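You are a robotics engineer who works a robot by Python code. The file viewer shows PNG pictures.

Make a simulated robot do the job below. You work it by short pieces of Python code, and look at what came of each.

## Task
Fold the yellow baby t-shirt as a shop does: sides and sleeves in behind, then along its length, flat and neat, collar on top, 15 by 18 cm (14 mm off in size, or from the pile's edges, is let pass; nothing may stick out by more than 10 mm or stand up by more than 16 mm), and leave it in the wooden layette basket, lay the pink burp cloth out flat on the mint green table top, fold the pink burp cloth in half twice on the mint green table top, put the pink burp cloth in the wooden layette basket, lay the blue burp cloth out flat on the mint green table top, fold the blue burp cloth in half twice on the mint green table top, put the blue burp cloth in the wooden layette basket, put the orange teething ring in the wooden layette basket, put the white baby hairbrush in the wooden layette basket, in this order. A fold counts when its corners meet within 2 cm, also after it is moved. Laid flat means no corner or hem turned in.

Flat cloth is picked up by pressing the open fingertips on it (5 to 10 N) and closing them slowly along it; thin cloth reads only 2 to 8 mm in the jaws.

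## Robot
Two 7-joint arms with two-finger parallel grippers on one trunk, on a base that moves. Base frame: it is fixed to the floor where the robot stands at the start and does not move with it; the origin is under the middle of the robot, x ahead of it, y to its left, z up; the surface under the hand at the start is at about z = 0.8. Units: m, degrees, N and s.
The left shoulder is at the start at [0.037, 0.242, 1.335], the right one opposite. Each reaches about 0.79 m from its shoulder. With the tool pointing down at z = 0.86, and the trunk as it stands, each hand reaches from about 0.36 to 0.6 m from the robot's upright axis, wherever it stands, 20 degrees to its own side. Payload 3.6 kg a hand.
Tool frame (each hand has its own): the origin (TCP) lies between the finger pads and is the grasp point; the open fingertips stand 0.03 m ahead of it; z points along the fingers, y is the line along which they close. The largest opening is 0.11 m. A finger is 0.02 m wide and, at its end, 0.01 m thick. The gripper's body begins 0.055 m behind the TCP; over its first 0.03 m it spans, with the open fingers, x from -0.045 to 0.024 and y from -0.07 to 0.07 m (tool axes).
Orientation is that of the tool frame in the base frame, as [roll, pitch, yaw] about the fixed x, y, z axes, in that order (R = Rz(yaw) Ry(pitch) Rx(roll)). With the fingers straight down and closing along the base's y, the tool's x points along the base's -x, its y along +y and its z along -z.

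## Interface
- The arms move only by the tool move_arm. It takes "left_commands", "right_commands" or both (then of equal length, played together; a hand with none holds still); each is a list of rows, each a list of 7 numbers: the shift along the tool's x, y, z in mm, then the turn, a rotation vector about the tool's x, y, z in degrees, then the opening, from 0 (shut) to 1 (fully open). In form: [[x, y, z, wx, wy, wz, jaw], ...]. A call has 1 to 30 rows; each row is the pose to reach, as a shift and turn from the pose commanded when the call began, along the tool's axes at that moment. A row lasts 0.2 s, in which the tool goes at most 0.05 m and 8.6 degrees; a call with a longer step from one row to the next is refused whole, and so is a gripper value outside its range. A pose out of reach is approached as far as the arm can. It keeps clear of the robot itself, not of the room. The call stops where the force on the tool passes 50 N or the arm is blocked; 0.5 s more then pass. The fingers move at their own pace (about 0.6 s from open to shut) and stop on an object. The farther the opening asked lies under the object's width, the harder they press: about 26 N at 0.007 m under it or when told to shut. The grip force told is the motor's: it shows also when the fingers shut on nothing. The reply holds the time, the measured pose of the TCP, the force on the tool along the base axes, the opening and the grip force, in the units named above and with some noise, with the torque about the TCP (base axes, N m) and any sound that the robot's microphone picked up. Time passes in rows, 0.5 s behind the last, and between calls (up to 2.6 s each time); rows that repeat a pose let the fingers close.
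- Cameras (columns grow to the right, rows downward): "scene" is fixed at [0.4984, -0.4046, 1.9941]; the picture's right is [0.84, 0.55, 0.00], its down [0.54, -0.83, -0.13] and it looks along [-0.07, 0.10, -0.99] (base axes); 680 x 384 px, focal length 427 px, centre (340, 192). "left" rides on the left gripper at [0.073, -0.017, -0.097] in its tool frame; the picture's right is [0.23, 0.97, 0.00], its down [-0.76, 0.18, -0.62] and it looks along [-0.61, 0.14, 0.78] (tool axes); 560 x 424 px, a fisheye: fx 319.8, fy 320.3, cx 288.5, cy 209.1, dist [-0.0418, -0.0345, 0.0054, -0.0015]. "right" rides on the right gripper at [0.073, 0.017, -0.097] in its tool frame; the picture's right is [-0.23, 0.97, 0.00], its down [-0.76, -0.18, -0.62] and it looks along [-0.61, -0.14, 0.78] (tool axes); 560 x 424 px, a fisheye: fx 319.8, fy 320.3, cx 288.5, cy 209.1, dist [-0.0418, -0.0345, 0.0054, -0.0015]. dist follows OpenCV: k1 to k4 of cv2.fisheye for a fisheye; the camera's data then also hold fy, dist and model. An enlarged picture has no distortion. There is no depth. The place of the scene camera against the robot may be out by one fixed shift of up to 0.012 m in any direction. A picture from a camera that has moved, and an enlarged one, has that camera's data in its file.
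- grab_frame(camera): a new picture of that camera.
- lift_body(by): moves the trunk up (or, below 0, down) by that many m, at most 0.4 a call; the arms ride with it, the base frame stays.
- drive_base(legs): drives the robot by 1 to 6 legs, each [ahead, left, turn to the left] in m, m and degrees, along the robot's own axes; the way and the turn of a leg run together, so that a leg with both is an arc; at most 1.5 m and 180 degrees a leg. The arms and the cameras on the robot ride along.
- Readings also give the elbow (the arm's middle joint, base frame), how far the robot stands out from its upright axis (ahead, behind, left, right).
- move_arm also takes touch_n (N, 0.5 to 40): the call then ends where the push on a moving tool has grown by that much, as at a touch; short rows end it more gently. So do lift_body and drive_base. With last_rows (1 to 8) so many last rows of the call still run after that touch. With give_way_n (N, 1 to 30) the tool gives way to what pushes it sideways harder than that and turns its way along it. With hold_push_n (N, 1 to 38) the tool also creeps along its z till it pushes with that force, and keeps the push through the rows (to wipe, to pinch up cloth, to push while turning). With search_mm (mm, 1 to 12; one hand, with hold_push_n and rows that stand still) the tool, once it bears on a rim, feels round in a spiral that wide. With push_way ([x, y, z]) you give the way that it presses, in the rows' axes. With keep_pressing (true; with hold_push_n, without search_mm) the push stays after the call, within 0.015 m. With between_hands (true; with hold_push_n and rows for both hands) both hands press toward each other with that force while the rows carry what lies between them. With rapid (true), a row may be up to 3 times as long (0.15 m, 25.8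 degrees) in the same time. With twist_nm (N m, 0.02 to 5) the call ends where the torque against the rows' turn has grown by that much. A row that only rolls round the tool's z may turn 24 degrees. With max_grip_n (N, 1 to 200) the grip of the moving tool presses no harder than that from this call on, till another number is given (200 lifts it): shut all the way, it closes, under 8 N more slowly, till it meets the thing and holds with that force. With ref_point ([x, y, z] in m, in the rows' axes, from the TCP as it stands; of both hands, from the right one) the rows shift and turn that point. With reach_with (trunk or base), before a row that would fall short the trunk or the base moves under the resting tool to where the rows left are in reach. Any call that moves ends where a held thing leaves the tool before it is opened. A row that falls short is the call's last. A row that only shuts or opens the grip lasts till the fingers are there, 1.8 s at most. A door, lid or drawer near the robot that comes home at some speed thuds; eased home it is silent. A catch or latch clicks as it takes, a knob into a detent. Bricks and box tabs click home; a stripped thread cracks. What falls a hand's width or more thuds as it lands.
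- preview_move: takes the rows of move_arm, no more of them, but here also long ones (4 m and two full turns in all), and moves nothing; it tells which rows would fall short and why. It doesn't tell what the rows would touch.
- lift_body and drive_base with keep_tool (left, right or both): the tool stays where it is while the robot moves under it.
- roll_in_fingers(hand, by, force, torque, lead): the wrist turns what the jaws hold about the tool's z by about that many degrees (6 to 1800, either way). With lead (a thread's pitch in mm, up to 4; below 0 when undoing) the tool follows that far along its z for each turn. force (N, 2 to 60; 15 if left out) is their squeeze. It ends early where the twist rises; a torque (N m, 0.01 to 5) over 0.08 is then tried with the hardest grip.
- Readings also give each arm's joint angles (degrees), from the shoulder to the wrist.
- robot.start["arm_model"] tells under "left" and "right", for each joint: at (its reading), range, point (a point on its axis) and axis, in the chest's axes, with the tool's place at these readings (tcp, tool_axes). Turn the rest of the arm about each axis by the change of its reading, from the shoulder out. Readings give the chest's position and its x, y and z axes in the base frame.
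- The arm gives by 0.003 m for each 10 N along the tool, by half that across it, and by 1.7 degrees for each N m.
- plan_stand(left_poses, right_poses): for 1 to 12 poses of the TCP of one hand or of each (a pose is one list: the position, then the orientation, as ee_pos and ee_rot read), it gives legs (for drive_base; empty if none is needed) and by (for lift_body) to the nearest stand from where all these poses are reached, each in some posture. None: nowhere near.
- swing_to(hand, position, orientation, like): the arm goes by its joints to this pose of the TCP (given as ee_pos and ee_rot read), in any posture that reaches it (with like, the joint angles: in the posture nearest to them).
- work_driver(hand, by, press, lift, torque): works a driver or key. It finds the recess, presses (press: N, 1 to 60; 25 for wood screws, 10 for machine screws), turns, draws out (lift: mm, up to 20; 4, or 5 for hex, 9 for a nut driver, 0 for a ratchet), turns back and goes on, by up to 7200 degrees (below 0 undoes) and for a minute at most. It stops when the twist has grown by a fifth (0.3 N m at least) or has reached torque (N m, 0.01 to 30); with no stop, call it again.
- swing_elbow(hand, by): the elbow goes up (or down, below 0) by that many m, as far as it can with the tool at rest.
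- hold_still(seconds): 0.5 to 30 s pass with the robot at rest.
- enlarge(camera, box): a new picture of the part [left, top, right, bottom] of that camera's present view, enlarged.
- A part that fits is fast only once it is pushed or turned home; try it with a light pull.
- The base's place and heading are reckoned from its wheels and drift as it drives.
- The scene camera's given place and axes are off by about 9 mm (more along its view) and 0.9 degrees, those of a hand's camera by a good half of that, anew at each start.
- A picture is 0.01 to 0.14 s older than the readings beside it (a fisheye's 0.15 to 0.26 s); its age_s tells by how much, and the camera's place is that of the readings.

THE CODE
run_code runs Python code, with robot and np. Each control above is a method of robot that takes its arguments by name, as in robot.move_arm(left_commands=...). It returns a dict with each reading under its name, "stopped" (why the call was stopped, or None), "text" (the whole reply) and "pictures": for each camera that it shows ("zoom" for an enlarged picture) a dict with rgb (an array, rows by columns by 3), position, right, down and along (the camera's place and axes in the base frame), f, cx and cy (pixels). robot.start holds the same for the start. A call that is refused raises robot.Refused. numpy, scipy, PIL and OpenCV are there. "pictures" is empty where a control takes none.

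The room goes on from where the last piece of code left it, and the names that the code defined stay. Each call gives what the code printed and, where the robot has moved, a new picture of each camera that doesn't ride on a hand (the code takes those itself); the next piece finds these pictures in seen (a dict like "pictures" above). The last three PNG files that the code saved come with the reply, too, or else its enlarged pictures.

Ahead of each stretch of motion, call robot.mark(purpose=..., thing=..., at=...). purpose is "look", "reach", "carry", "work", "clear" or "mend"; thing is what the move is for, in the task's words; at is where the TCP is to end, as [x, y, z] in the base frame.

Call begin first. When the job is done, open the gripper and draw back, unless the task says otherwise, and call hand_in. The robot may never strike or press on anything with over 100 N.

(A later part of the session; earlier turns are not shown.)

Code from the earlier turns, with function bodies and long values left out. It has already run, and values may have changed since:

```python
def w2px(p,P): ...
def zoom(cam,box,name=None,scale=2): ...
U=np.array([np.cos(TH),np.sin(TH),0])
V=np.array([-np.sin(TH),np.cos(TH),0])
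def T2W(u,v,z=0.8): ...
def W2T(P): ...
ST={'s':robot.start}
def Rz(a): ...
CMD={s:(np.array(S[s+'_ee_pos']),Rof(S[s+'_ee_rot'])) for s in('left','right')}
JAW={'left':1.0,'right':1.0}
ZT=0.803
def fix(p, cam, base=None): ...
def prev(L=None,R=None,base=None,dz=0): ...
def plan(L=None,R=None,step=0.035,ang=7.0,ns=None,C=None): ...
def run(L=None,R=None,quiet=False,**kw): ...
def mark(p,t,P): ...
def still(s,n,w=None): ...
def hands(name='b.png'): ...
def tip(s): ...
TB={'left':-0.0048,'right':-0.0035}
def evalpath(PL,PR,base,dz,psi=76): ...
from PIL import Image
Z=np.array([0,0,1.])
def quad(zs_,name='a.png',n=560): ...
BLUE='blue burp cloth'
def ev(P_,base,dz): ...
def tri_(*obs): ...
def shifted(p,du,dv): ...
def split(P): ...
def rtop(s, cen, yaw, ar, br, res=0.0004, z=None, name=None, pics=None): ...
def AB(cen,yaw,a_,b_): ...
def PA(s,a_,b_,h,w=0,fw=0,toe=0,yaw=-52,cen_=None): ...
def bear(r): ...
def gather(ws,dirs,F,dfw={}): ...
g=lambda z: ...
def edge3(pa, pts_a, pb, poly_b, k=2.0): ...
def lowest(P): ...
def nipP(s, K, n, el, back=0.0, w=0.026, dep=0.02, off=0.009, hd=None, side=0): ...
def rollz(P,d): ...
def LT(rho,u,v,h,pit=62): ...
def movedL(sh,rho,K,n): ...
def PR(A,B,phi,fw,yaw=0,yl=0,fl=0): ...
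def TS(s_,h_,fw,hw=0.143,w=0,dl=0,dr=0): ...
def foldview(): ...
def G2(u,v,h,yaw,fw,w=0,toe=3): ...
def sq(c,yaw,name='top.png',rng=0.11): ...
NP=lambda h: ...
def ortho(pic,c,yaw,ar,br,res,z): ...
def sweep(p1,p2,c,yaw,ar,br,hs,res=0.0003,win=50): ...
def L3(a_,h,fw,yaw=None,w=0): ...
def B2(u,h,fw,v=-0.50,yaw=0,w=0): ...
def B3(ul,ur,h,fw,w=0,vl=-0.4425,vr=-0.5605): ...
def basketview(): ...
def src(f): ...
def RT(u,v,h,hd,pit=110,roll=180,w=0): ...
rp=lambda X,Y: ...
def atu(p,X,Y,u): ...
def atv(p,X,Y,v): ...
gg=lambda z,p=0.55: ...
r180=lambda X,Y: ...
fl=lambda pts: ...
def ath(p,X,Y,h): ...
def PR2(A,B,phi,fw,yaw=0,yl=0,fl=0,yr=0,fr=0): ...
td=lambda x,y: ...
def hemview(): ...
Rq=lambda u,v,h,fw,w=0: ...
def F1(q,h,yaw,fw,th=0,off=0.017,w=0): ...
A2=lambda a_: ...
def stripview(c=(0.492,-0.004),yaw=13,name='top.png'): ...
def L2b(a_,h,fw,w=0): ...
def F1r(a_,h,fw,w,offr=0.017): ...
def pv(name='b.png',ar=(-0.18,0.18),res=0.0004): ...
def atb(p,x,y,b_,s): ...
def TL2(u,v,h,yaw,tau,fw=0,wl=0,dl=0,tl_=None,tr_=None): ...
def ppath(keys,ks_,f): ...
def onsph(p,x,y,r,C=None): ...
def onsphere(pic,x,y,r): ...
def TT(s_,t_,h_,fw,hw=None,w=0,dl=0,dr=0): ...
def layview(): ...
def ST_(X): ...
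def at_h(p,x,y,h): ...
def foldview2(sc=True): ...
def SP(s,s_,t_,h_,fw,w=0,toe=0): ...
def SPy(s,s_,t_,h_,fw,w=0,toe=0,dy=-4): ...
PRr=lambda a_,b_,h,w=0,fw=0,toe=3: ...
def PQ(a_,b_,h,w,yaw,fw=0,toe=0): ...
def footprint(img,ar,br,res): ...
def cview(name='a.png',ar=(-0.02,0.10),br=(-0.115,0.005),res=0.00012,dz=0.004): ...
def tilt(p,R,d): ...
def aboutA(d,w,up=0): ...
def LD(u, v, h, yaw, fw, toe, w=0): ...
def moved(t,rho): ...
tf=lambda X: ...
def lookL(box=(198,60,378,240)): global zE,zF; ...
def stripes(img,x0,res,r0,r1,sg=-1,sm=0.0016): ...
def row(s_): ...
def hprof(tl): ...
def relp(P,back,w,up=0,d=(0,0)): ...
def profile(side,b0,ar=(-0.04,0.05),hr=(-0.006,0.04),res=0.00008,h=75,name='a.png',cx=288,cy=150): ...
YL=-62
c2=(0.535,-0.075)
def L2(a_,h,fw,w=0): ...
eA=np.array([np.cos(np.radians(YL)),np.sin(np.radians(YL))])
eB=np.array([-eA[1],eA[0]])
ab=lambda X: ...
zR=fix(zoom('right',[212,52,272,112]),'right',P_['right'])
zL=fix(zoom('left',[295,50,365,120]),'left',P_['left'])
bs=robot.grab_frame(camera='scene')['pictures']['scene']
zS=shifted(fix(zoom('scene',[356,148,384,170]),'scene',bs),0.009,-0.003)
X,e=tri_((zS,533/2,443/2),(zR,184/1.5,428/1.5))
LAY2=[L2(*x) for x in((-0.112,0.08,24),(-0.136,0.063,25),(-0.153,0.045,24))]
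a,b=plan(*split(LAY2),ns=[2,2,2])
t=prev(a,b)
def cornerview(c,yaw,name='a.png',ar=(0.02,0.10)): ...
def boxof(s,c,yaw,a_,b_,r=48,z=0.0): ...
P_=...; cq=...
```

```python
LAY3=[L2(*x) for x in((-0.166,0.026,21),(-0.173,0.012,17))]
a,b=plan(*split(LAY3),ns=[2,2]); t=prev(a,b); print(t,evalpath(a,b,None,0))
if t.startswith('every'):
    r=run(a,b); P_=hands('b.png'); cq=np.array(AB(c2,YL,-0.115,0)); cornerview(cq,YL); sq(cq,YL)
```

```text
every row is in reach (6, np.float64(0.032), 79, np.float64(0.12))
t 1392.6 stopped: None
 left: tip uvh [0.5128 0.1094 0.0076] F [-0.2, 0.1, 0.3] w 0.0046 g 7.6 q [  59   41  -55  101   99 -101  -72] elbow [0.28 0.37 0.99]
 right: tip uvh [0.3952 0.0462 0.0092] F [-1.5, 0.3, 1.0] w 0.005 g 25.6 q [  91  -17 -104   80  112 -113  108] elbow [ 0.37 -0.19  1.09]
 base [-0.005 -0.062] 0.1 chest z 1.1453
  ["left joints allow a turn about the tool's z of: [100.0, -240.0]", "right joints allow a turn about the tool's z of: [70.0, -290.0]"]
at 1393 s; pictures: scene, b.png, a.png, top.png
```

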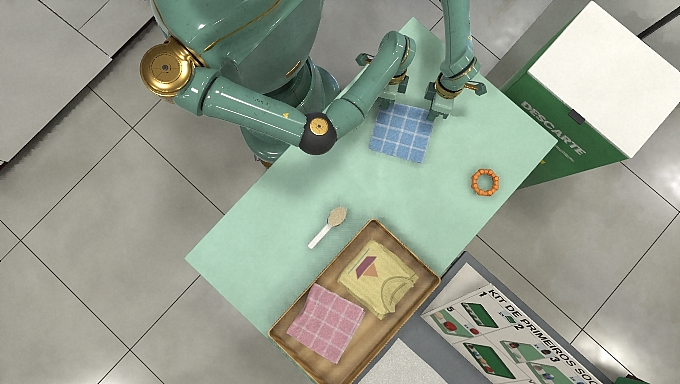

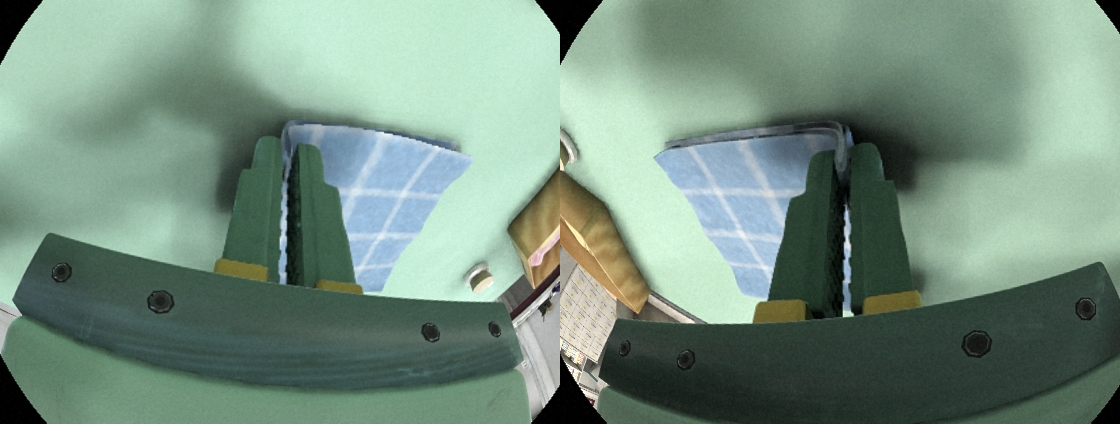

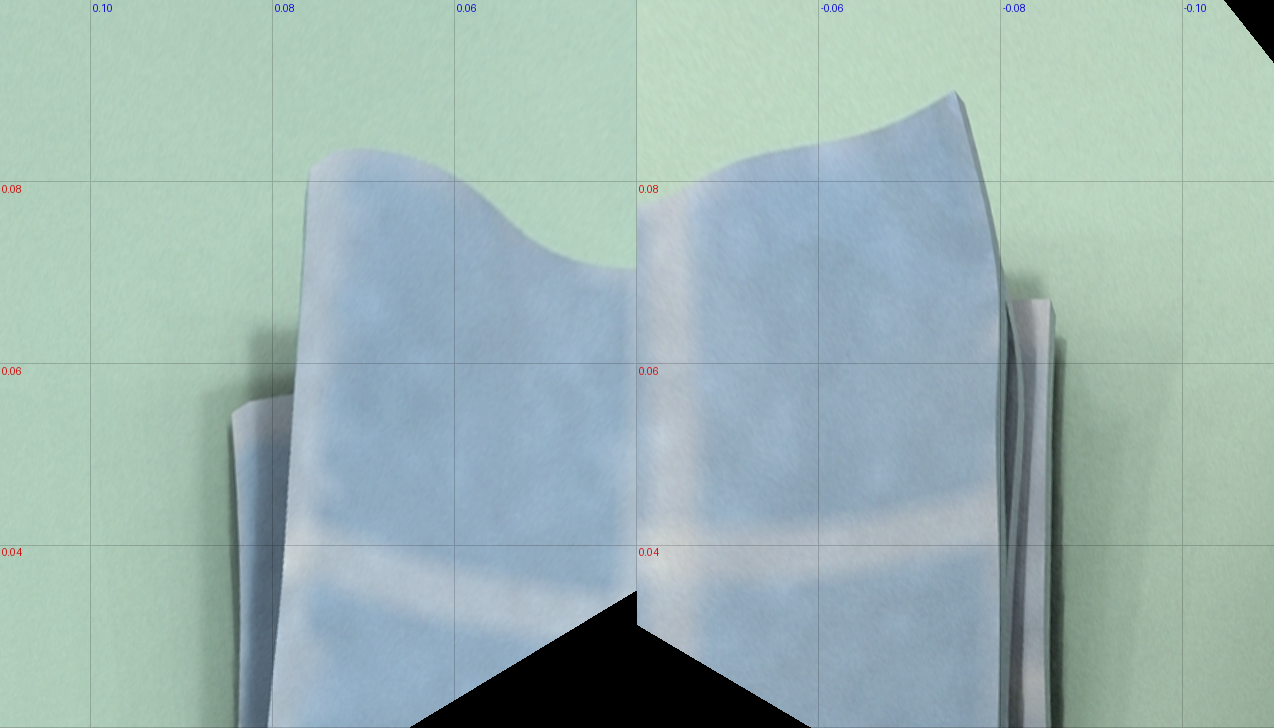

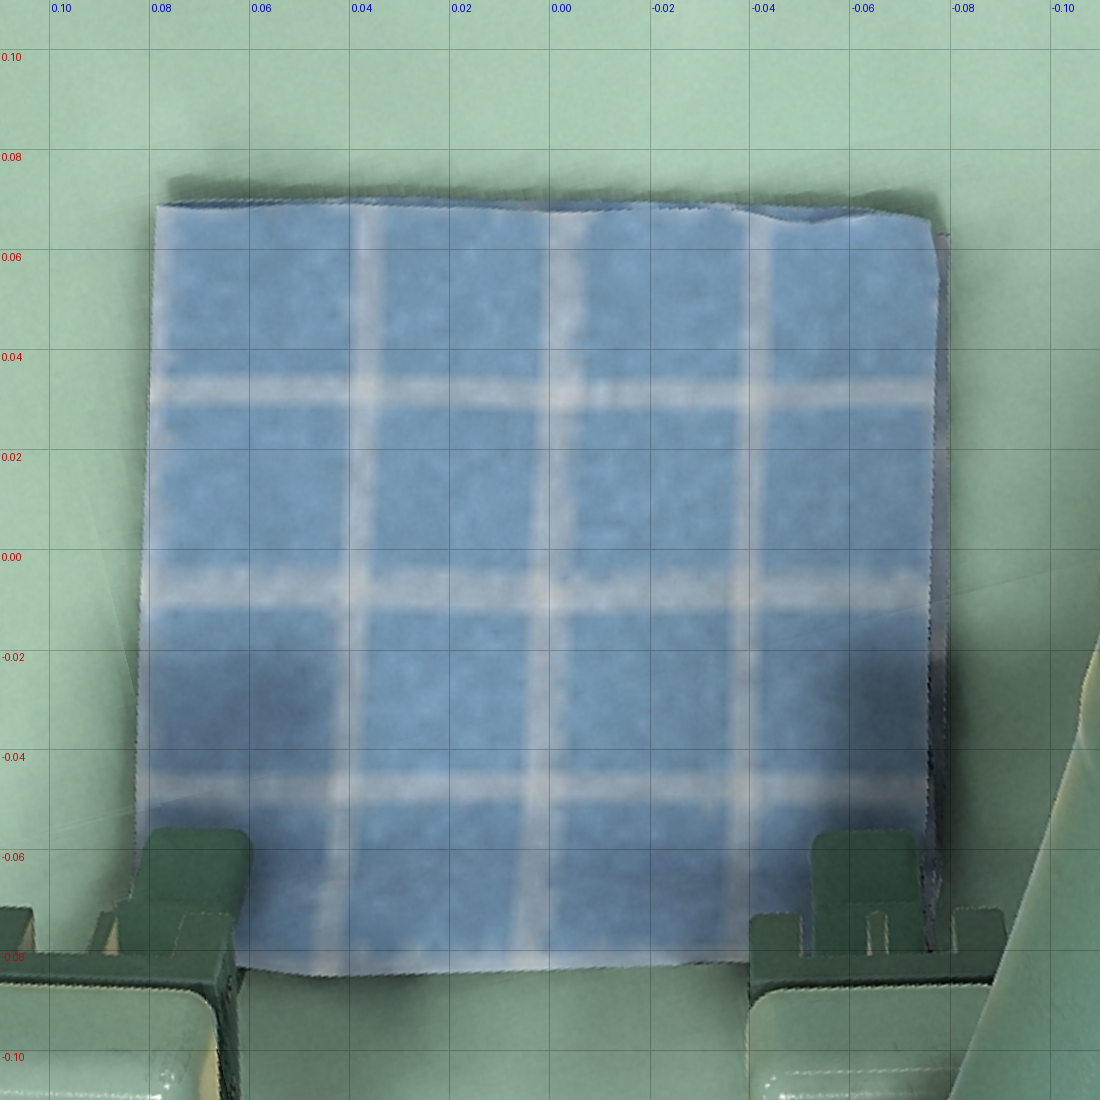

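```python
RL=[L2(-0.178,0.012,17,0.014),L2(-0.185,0.014,16,0.028),L2(-0.191,0.026,13,0.038),L2(-0.187,0.04,8,0.04)]
a,b=plan(*split(RL),ns=[1,1,1,2]); t=prev(a,b); print(t,evalpath(a,b,None,0))
if t.startswith('every'):
    mark('clear',BLUE,a[-1][0]); r=run(a,b); P_=hands('b.png'); sq(cq,YL)
    zs=[zoom('left',[200,50,400,250]),zoom('right',[160,50,360,250])]
    for z in zs: z['rgb']=gg(z,0.7)
    quad(zs,'a.png',700)
```

```text
every row is in reach (6, np.float64(0.032), 78, np.float64(0.118))
t 1394.2 stopped: None
 left: tip uvh [0.5066 0.1212 0.0352] F [0.1, 0.5, 0.1] w 0.0389 g 0.1 q [  68   40  -61  101  108 -113  -63] elbow [0.3  0.36 1.02]
 right: tip uvh [0.3883 0.0591 0.036 ] F [-2.0, 0.1, 0.7] w 0.041 g 0.0 q [  92  -12  -98   85  112 -109  106] elbow [ 0.38 -0.21  1.09]
 base [-0.005 -0.062] 0.1 chest z 1.1453
  ["left joints allow a turn about the tool's z of: [130.0, -240.0]", "right joints allow a turn about the tool's z of: [70.0, -290.0]"]
at 1394 s; pictures: scene, b.png, top.png, a.png
```

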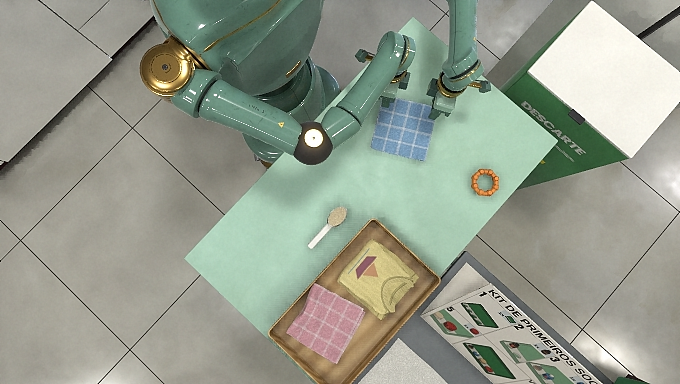

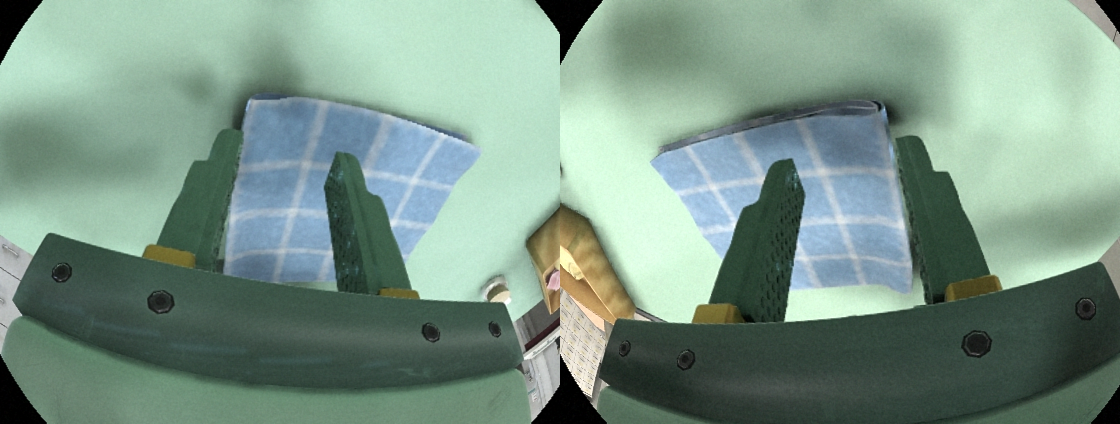

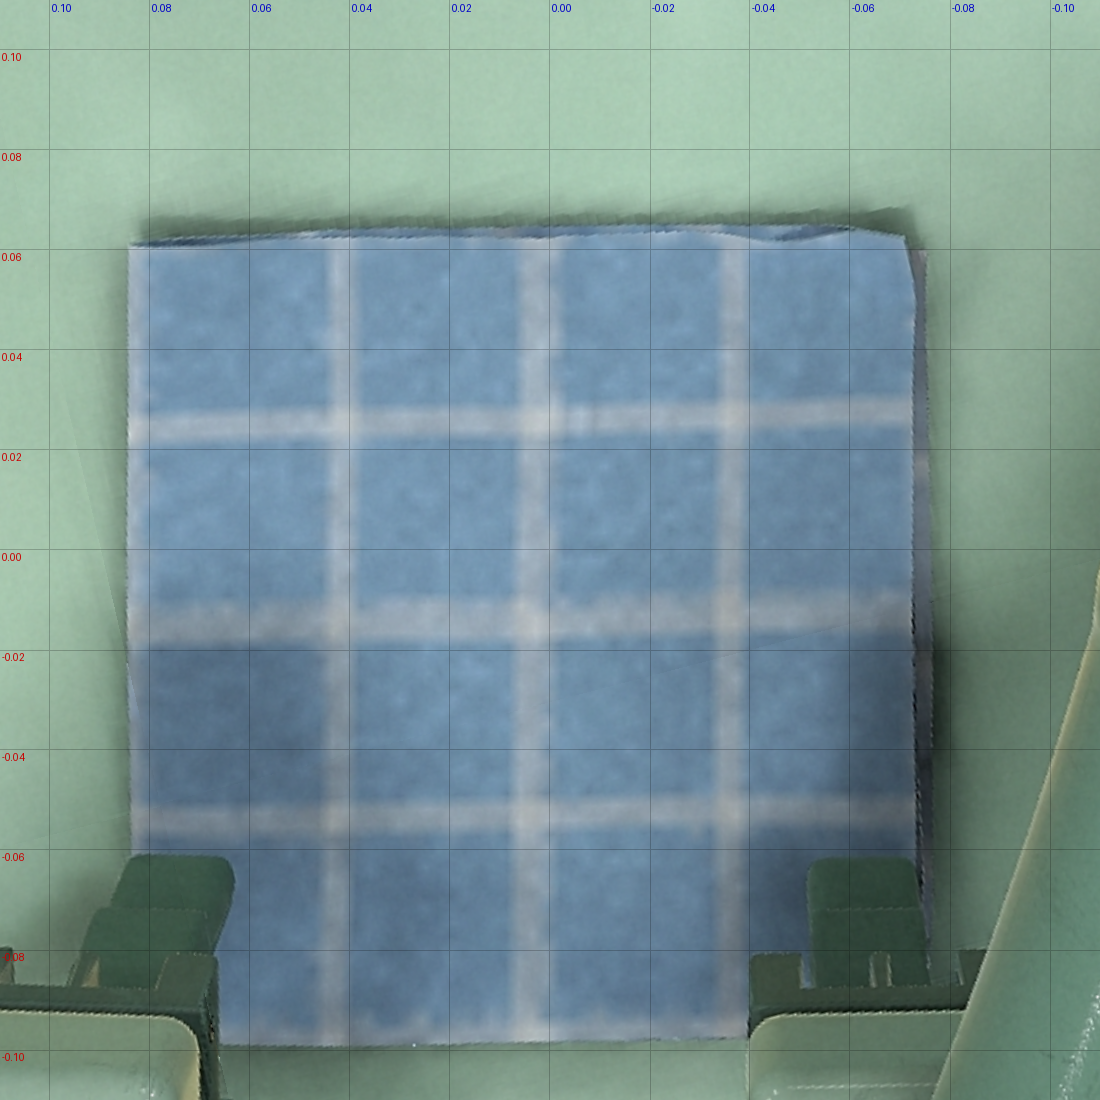

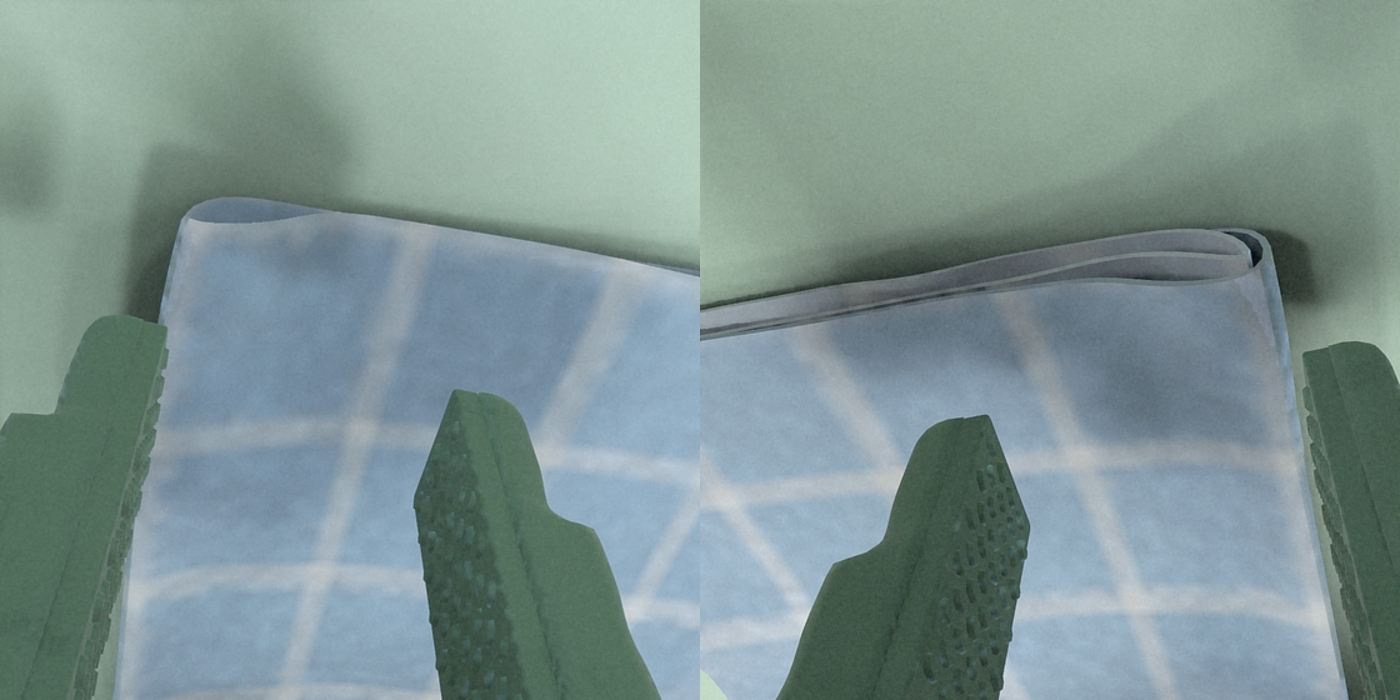

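```python
bR=boxof('right',cq,YL,0.063,-0.075,r=24,z=0.004); bL=boxof('left',cq,YL,0.063,-0.07,r=24,z=0.004); print(bR,bL)
zR=fix(zoom('right',bR),'right',P_['right']); Image.fromarray(gg(zR,0.75)).resize((840,840),Image.LANCZOS).save('a.png')
zL=fix(zoom('left',bL),'left',P_['left']); Image.fromarray(gg(zL,0.75)).resize((840,840),Image.LANCZOS).save('b.png')
bs=robot.grab_frame(camera='scene')['pictures']['scene']
zS=shifted(fix(zoom('scene',[362,140,386,156]),'scene',bs),0.009,-0.003); Image.fromarray(gg(zS,0.9)).resize((1360,768),Image.LANCZOS).save('top.png')
print(ab(W2T(zR['position'])-[0,0,ZT]),ab(W2T(zL['position'])-[0,0,ZT]))
```

```text
[84, 133, 132, 181] [363, 257, 411, 305]
[-0.1047 -0.1432  0.1479] [-0.1045  0.1447  0.1559]
at 1394 s; pictures: a.png, b.png, top.png
```

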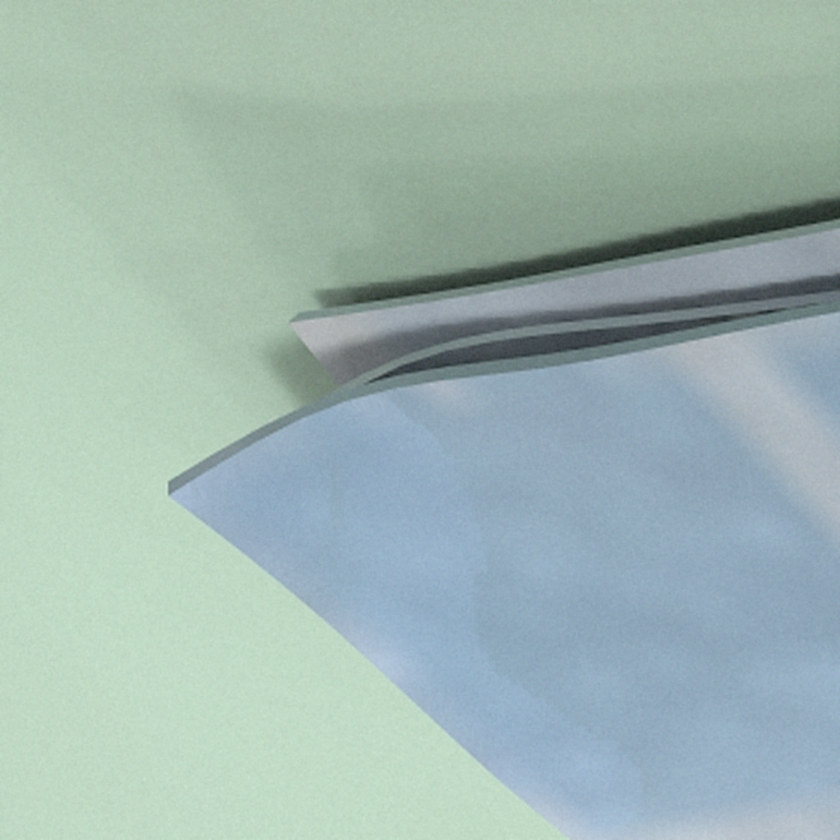

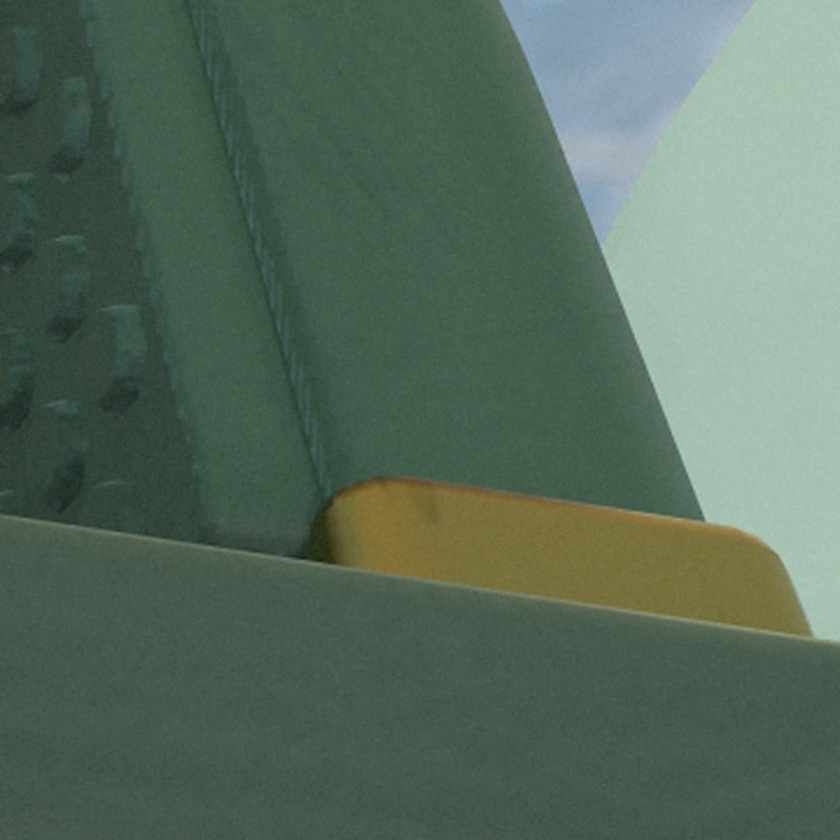

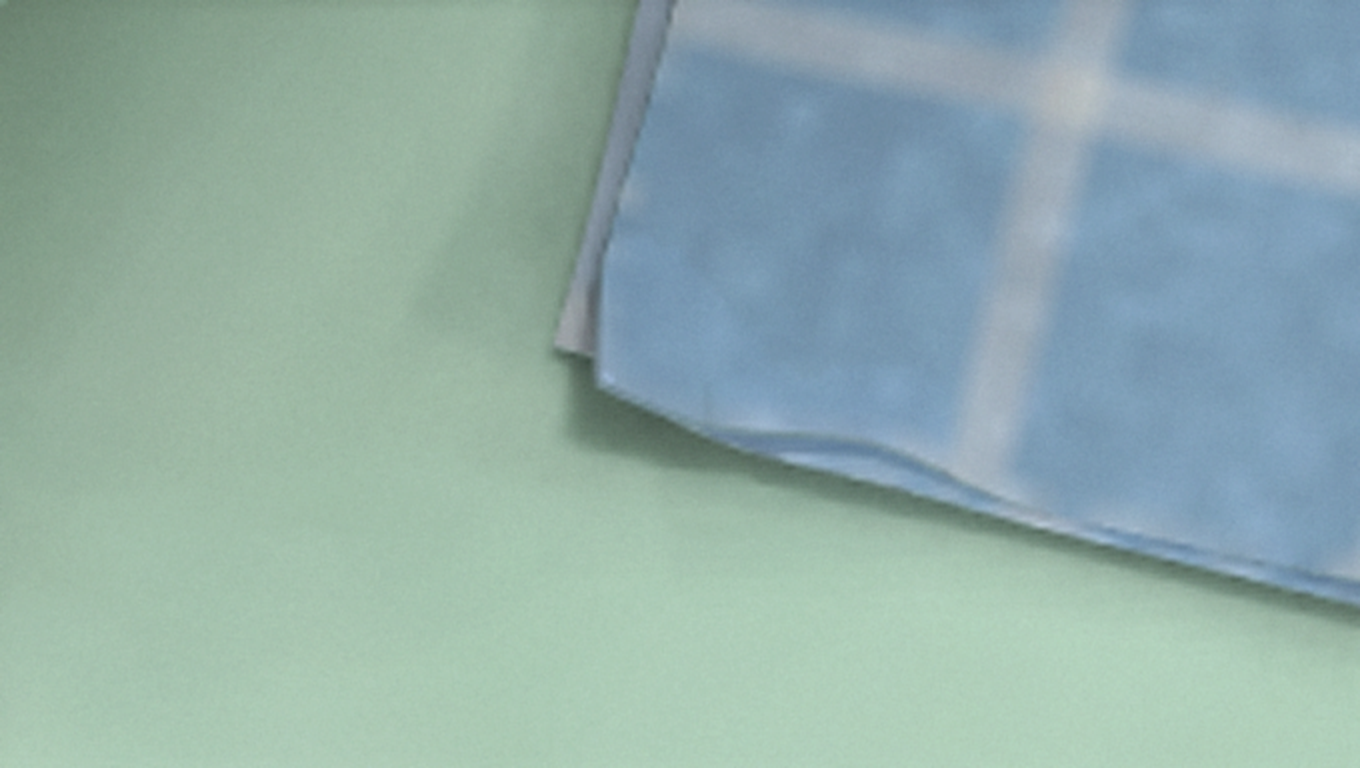

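```python
C_={}
for n_,s_,r_ in(('ri',(554,348),(292,320)),('fo',(599,384),(168,489))):
    X,e=tri_((zS,s_[0]/2,s_[1]/2),(zR,r_[0]/1.5,r_[1]/1.5)); C_[n_]=X; print(n_,ab(X),e)
print('fo-ri',np.round(np.linalg.norm(C_['fo']-C_['ri']),4),'shadow corner',ab(at_h(zR,312/1.5,292/1.5,TB['right'])))
ea=Rz(YL)@U; eb=Rz(YL)@V; cen=tuple(cq); YF=YL
Image.fromarray(np.vstack([np.array(profile('right',-0.0795,ar=(-0.115,-0.03),hr=(-0.006,0.03),name=None,h=70,cx=295,cy=125)),np.array(profile('left',0.083,ar=(-0.115,-0.03),hr=(-0.006,0.03),name=None,h=70,cx=280,cy=125))])).save('a.png')
pv(ar=(-0.12,0.0),res=0.00015)
```

```text
ri [ 0.062  -0.0783  0.0049] 0.0036
fo [ 0.0666 -0.0738  0.015 ] 0.0036
fo-ri 0.012 shadow corner [ 0.0695 -0.0798 -0.0035]
at 1394 s; pictures: a.png, b.png
```

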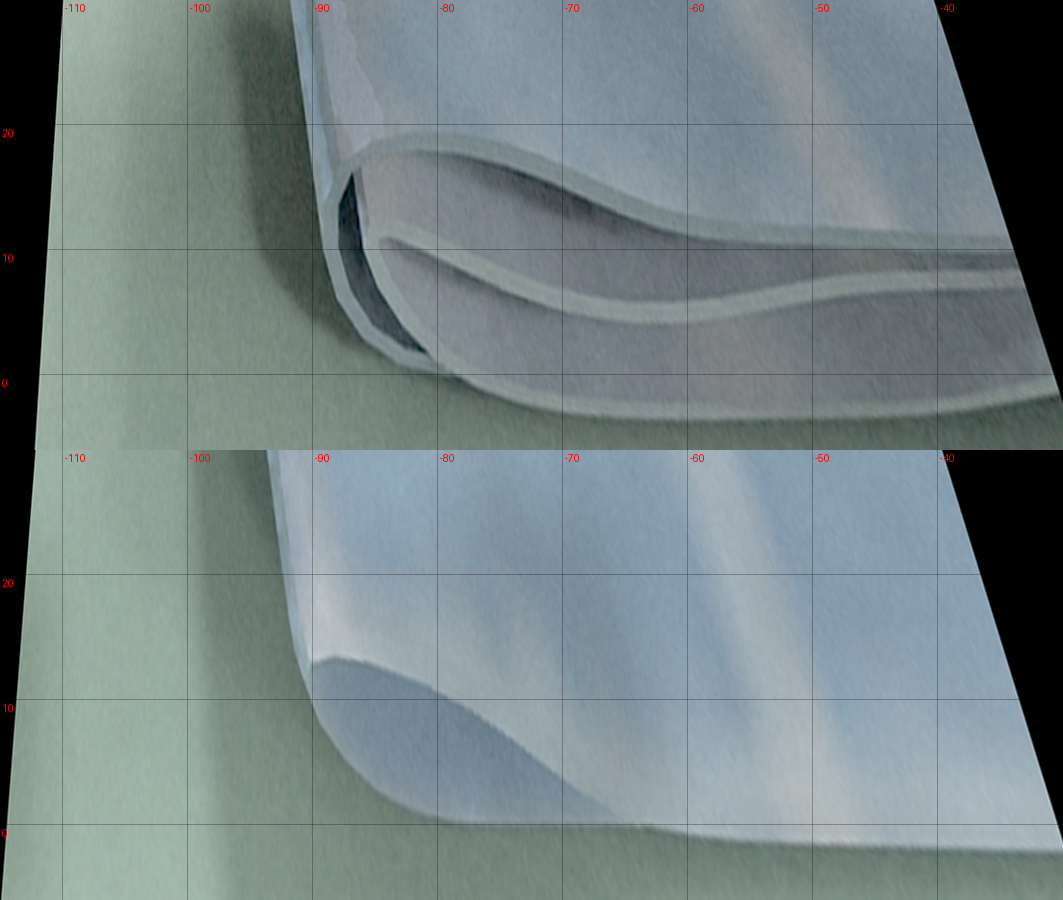

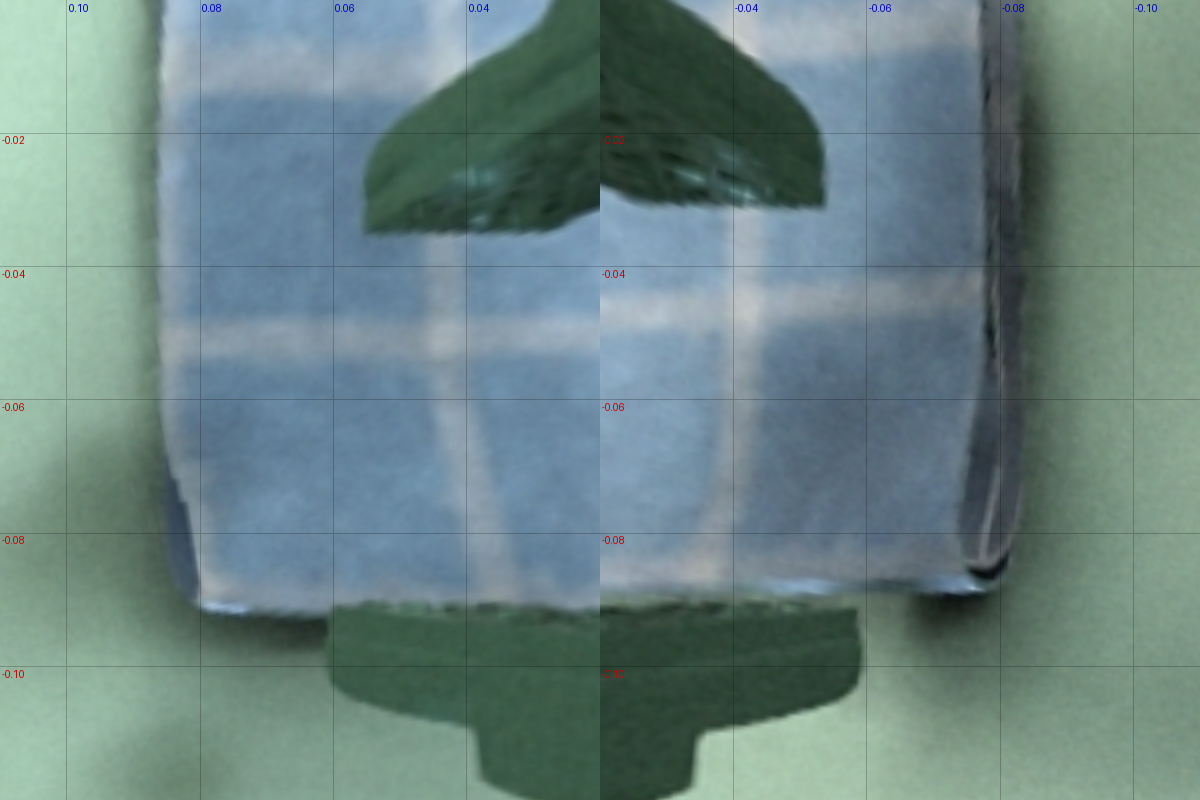

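```python
YF=-61; ea=Rz(YF)@U; eb=Rz(YF)@V
tq0={s:np.array(ST['s'][s+'_ft_torque']) for s in('left','right')}
JAW['left']=0.039/0.11; JAW['right']=0.041/0.11
NP=lambda h:[PA('left',-0.0805,0.069,h,0.038,fw=4,toe=3,yaw=YF),PA('right',-0.080,-0.0635,h,0.038,fw=4,toe=3,yaw=YF)]
a,b=plan(*split([NP(0.026),NP(0.013),NP(0.006)]),ns=[1,2,1]); t=prev(a,b); print(t,evalpath(a,b,None,0))
def prof2(ar=(-0.115,-0.03),hr=(-0.006,0.04),bR=-0.0785,bL=0.0845,name='a.png',h=75,cy=145):
    Image.fromarray(np.vstack([np.array(profile('right',bR,ar=ar,hr=hr,name=None,h=h,cy=cy)),np.array(profile('left',bL,ar=ar,hr=hr,name=None,h=h,cy=cy))])).save(name)
if t.startswith('every'):
    mark('reach',BLUE,a[-1][0]); r=run(a,b,quiet=True)
    r=run(still('left',4),still('right',4),hold_push_n=5); bear(r)
    pv(ar=(-0.125,0.0),res=0.00015); prof2()
```

```text
every row is in reach (12, np.float64(0.032), 83, np.float64(0.122))
t 1396.7 stopped: None
 left: tip uvh [ 0.5019  0.1302 -0.0035] F [0.3, 1.1, 6.7] w 0.0389 g 0.0 q [  66   39  -64   97  105 -113  -63] elbow [0.3  0.35 1.  ]
 right: tip uvh [0.3863 0.0651 0.    ] F [-1.6, 0.2, 0.9] w 0.038 g 0.1 q [  85  -12  -97   83  104 -106  101] elbow [ 0.37 -0.21  1.06]
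 base [-0.005 -0.062] 0.1 chest z 1.1447
  ["left joints allow a turn about the tool's z of: [110.0, -240.0]", "right joints allow a turn about the tool's z of: [80.0, -270.0]"]
left load at a=-0.0268 of +-0.021
right load at a=0.0117 of +-0.021
at 1397 s; pictures: scene, b.png, a.png
```

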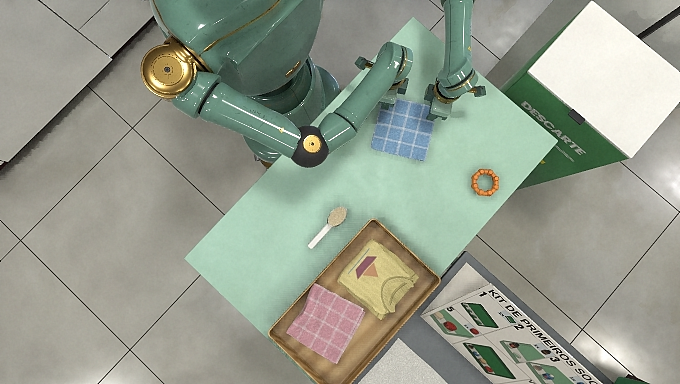

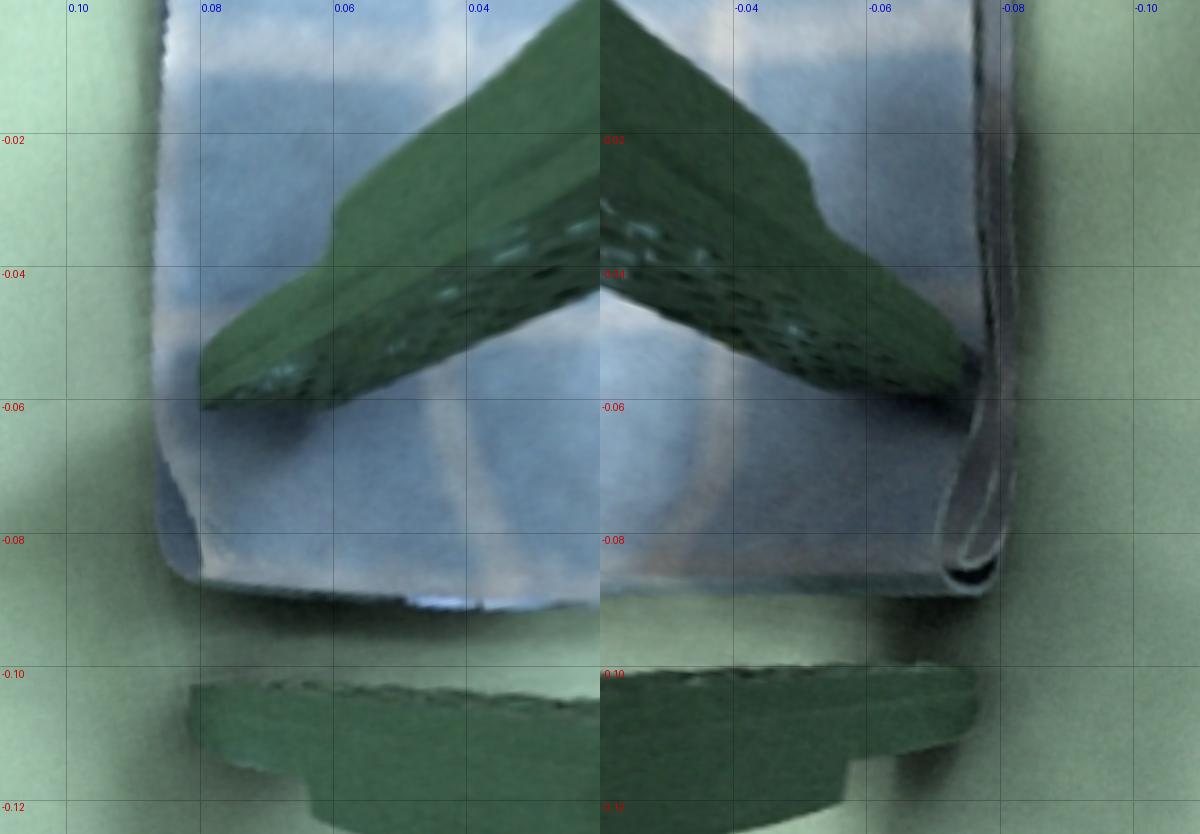

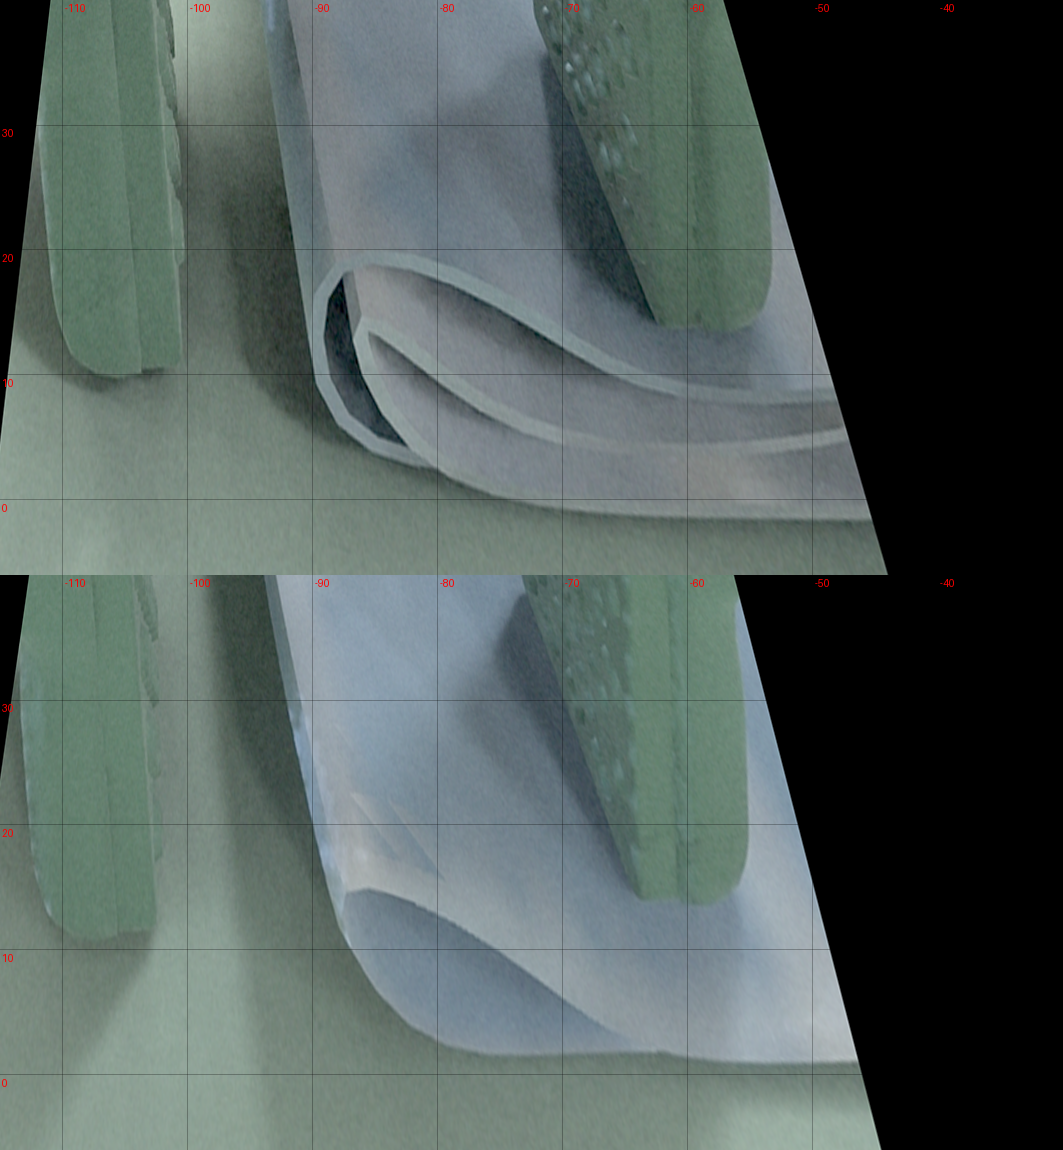

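```python
JAW['left']=0.0389/0.11; JAW['right']=0.038/0.11
r=gather([0.033,0.028,0.023,0.019],{'left':ea,'right':ea},5,{'left':-1.2,'right':-0.5}); bear(r)
pv(ar=(-0.125,0.0),res=0.00015); prof2()
```

```text
t 1398.3 stopped: None
 left: tip uvh [ 0.5064  0.1211 -0.0036] F [0.2, 1.3, 4.1] w 0.0182 g 1.5 q [  67   36  -65   95  105 -114  -62] elbow [0.31 0.35 1.  ]
 right: tip uvh [ 0.3909  0.0574 -0.0009] F [-2.2, 0.9, 4.5] w 0.0185 g 1.3 q [  85  -10  -97   84  104 -105  100] elbow [ 0.37 -0.22  1.06]
 base [-0.005 -0.062] 0.1 chest z 1.1445
  ["left joints allow a turn about the tool's z of: [110.0, -240.0]", "right joints allow a turn about the tool's z of: [90.0, -270.0]"]
left load at a=0.0178 of +-0.011
right load at a=0.0125 of +-0.011
at 1398 s; pictures: scene, b.png, a.png
```

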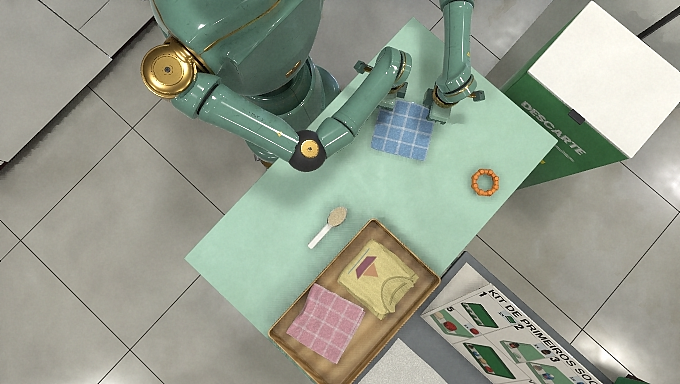

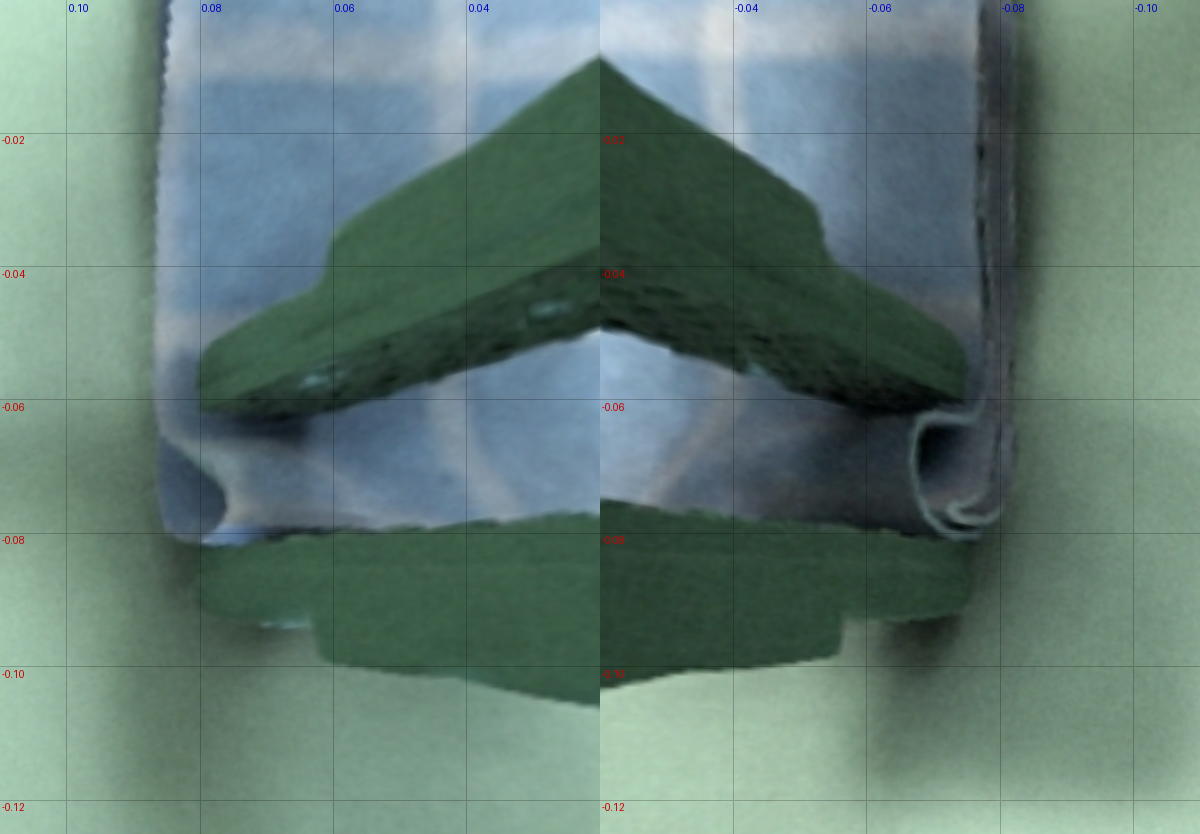

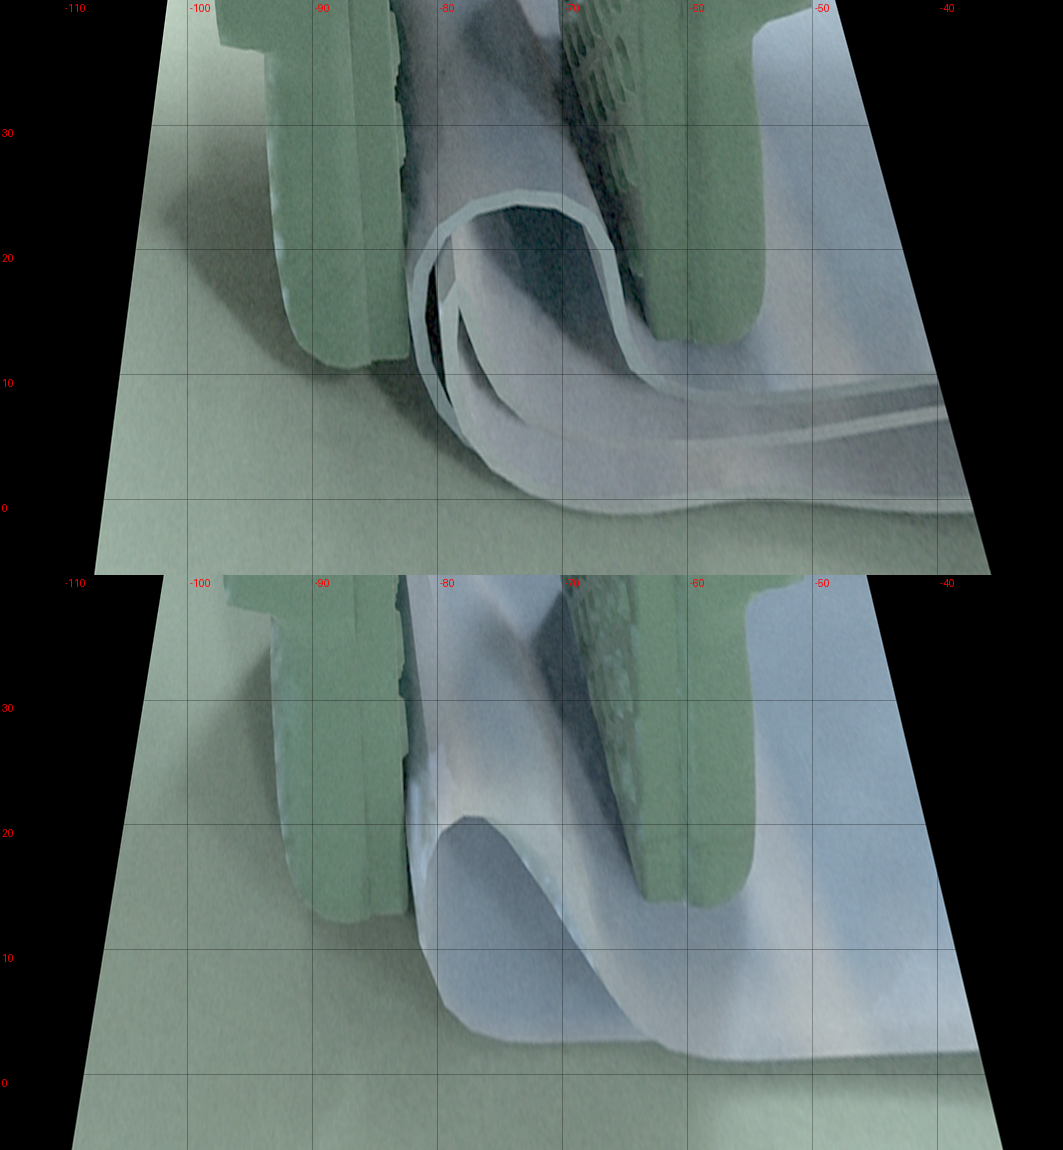

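```python
JAW['left']=0.0182/0.11; JAW['right']=0.0185/0.11
rows={}
for s,b_,af in(('left',0.069,-0.0735),('right',-0.0635,-0.0725)):
    p,R=CMD[s]
    rows[s]=[(p-ea*0.004+Z*0.001,R,0.026/0.11),(p-ea*0.005+Z*0.010,R,0.028/0.11),PA(s,af-0.010,b_,0.022,0.027,fw=3,toe=3,yaw=YF),PA(s,af-0.013,b_,0.020,0.026,fw=3,toe=3,yaw=YF)]
t=prev(rows['left'],rows['right']); print(t)
if t.startswith('every'):
    mark('reach',BLUE,rows['left'][-1][0]); r=run(rows['left'],rows['right'])
    pv(ar=(-0.125,0.0),res=0.00015); prof2(cy=135); sq(cq,YL)
```

```text
every row is in reach
t 1399.6 stopped: None
 left: tip uvh [0.5001 0.1358 0.0141] F [0.1, 0.3, 0.3] w 0.0253 g 0.1 q [  69   40  -65   99  108 -116  -60] elbow [0.31 0.36 1.02]
 right: tip uvh [0.3843 0.0699 0.0148] F [-1.9, -0.1, 0.8] w 0.0254 g 0.2 q [  87  -11  -96   84  106 -106  101] elbow [ 0.37 -0.21  1.07]
 base [-0.005 -0.062] 0.1 chest z 1.1447
  ["left joints allow a turn about the tool's z of: [130.0, -240.0]", "right joints allow a turn about the tool's z of: [90.0, -280.0]"]
at 1400 s; pictures: scene, b.png, a.png, top.png
```

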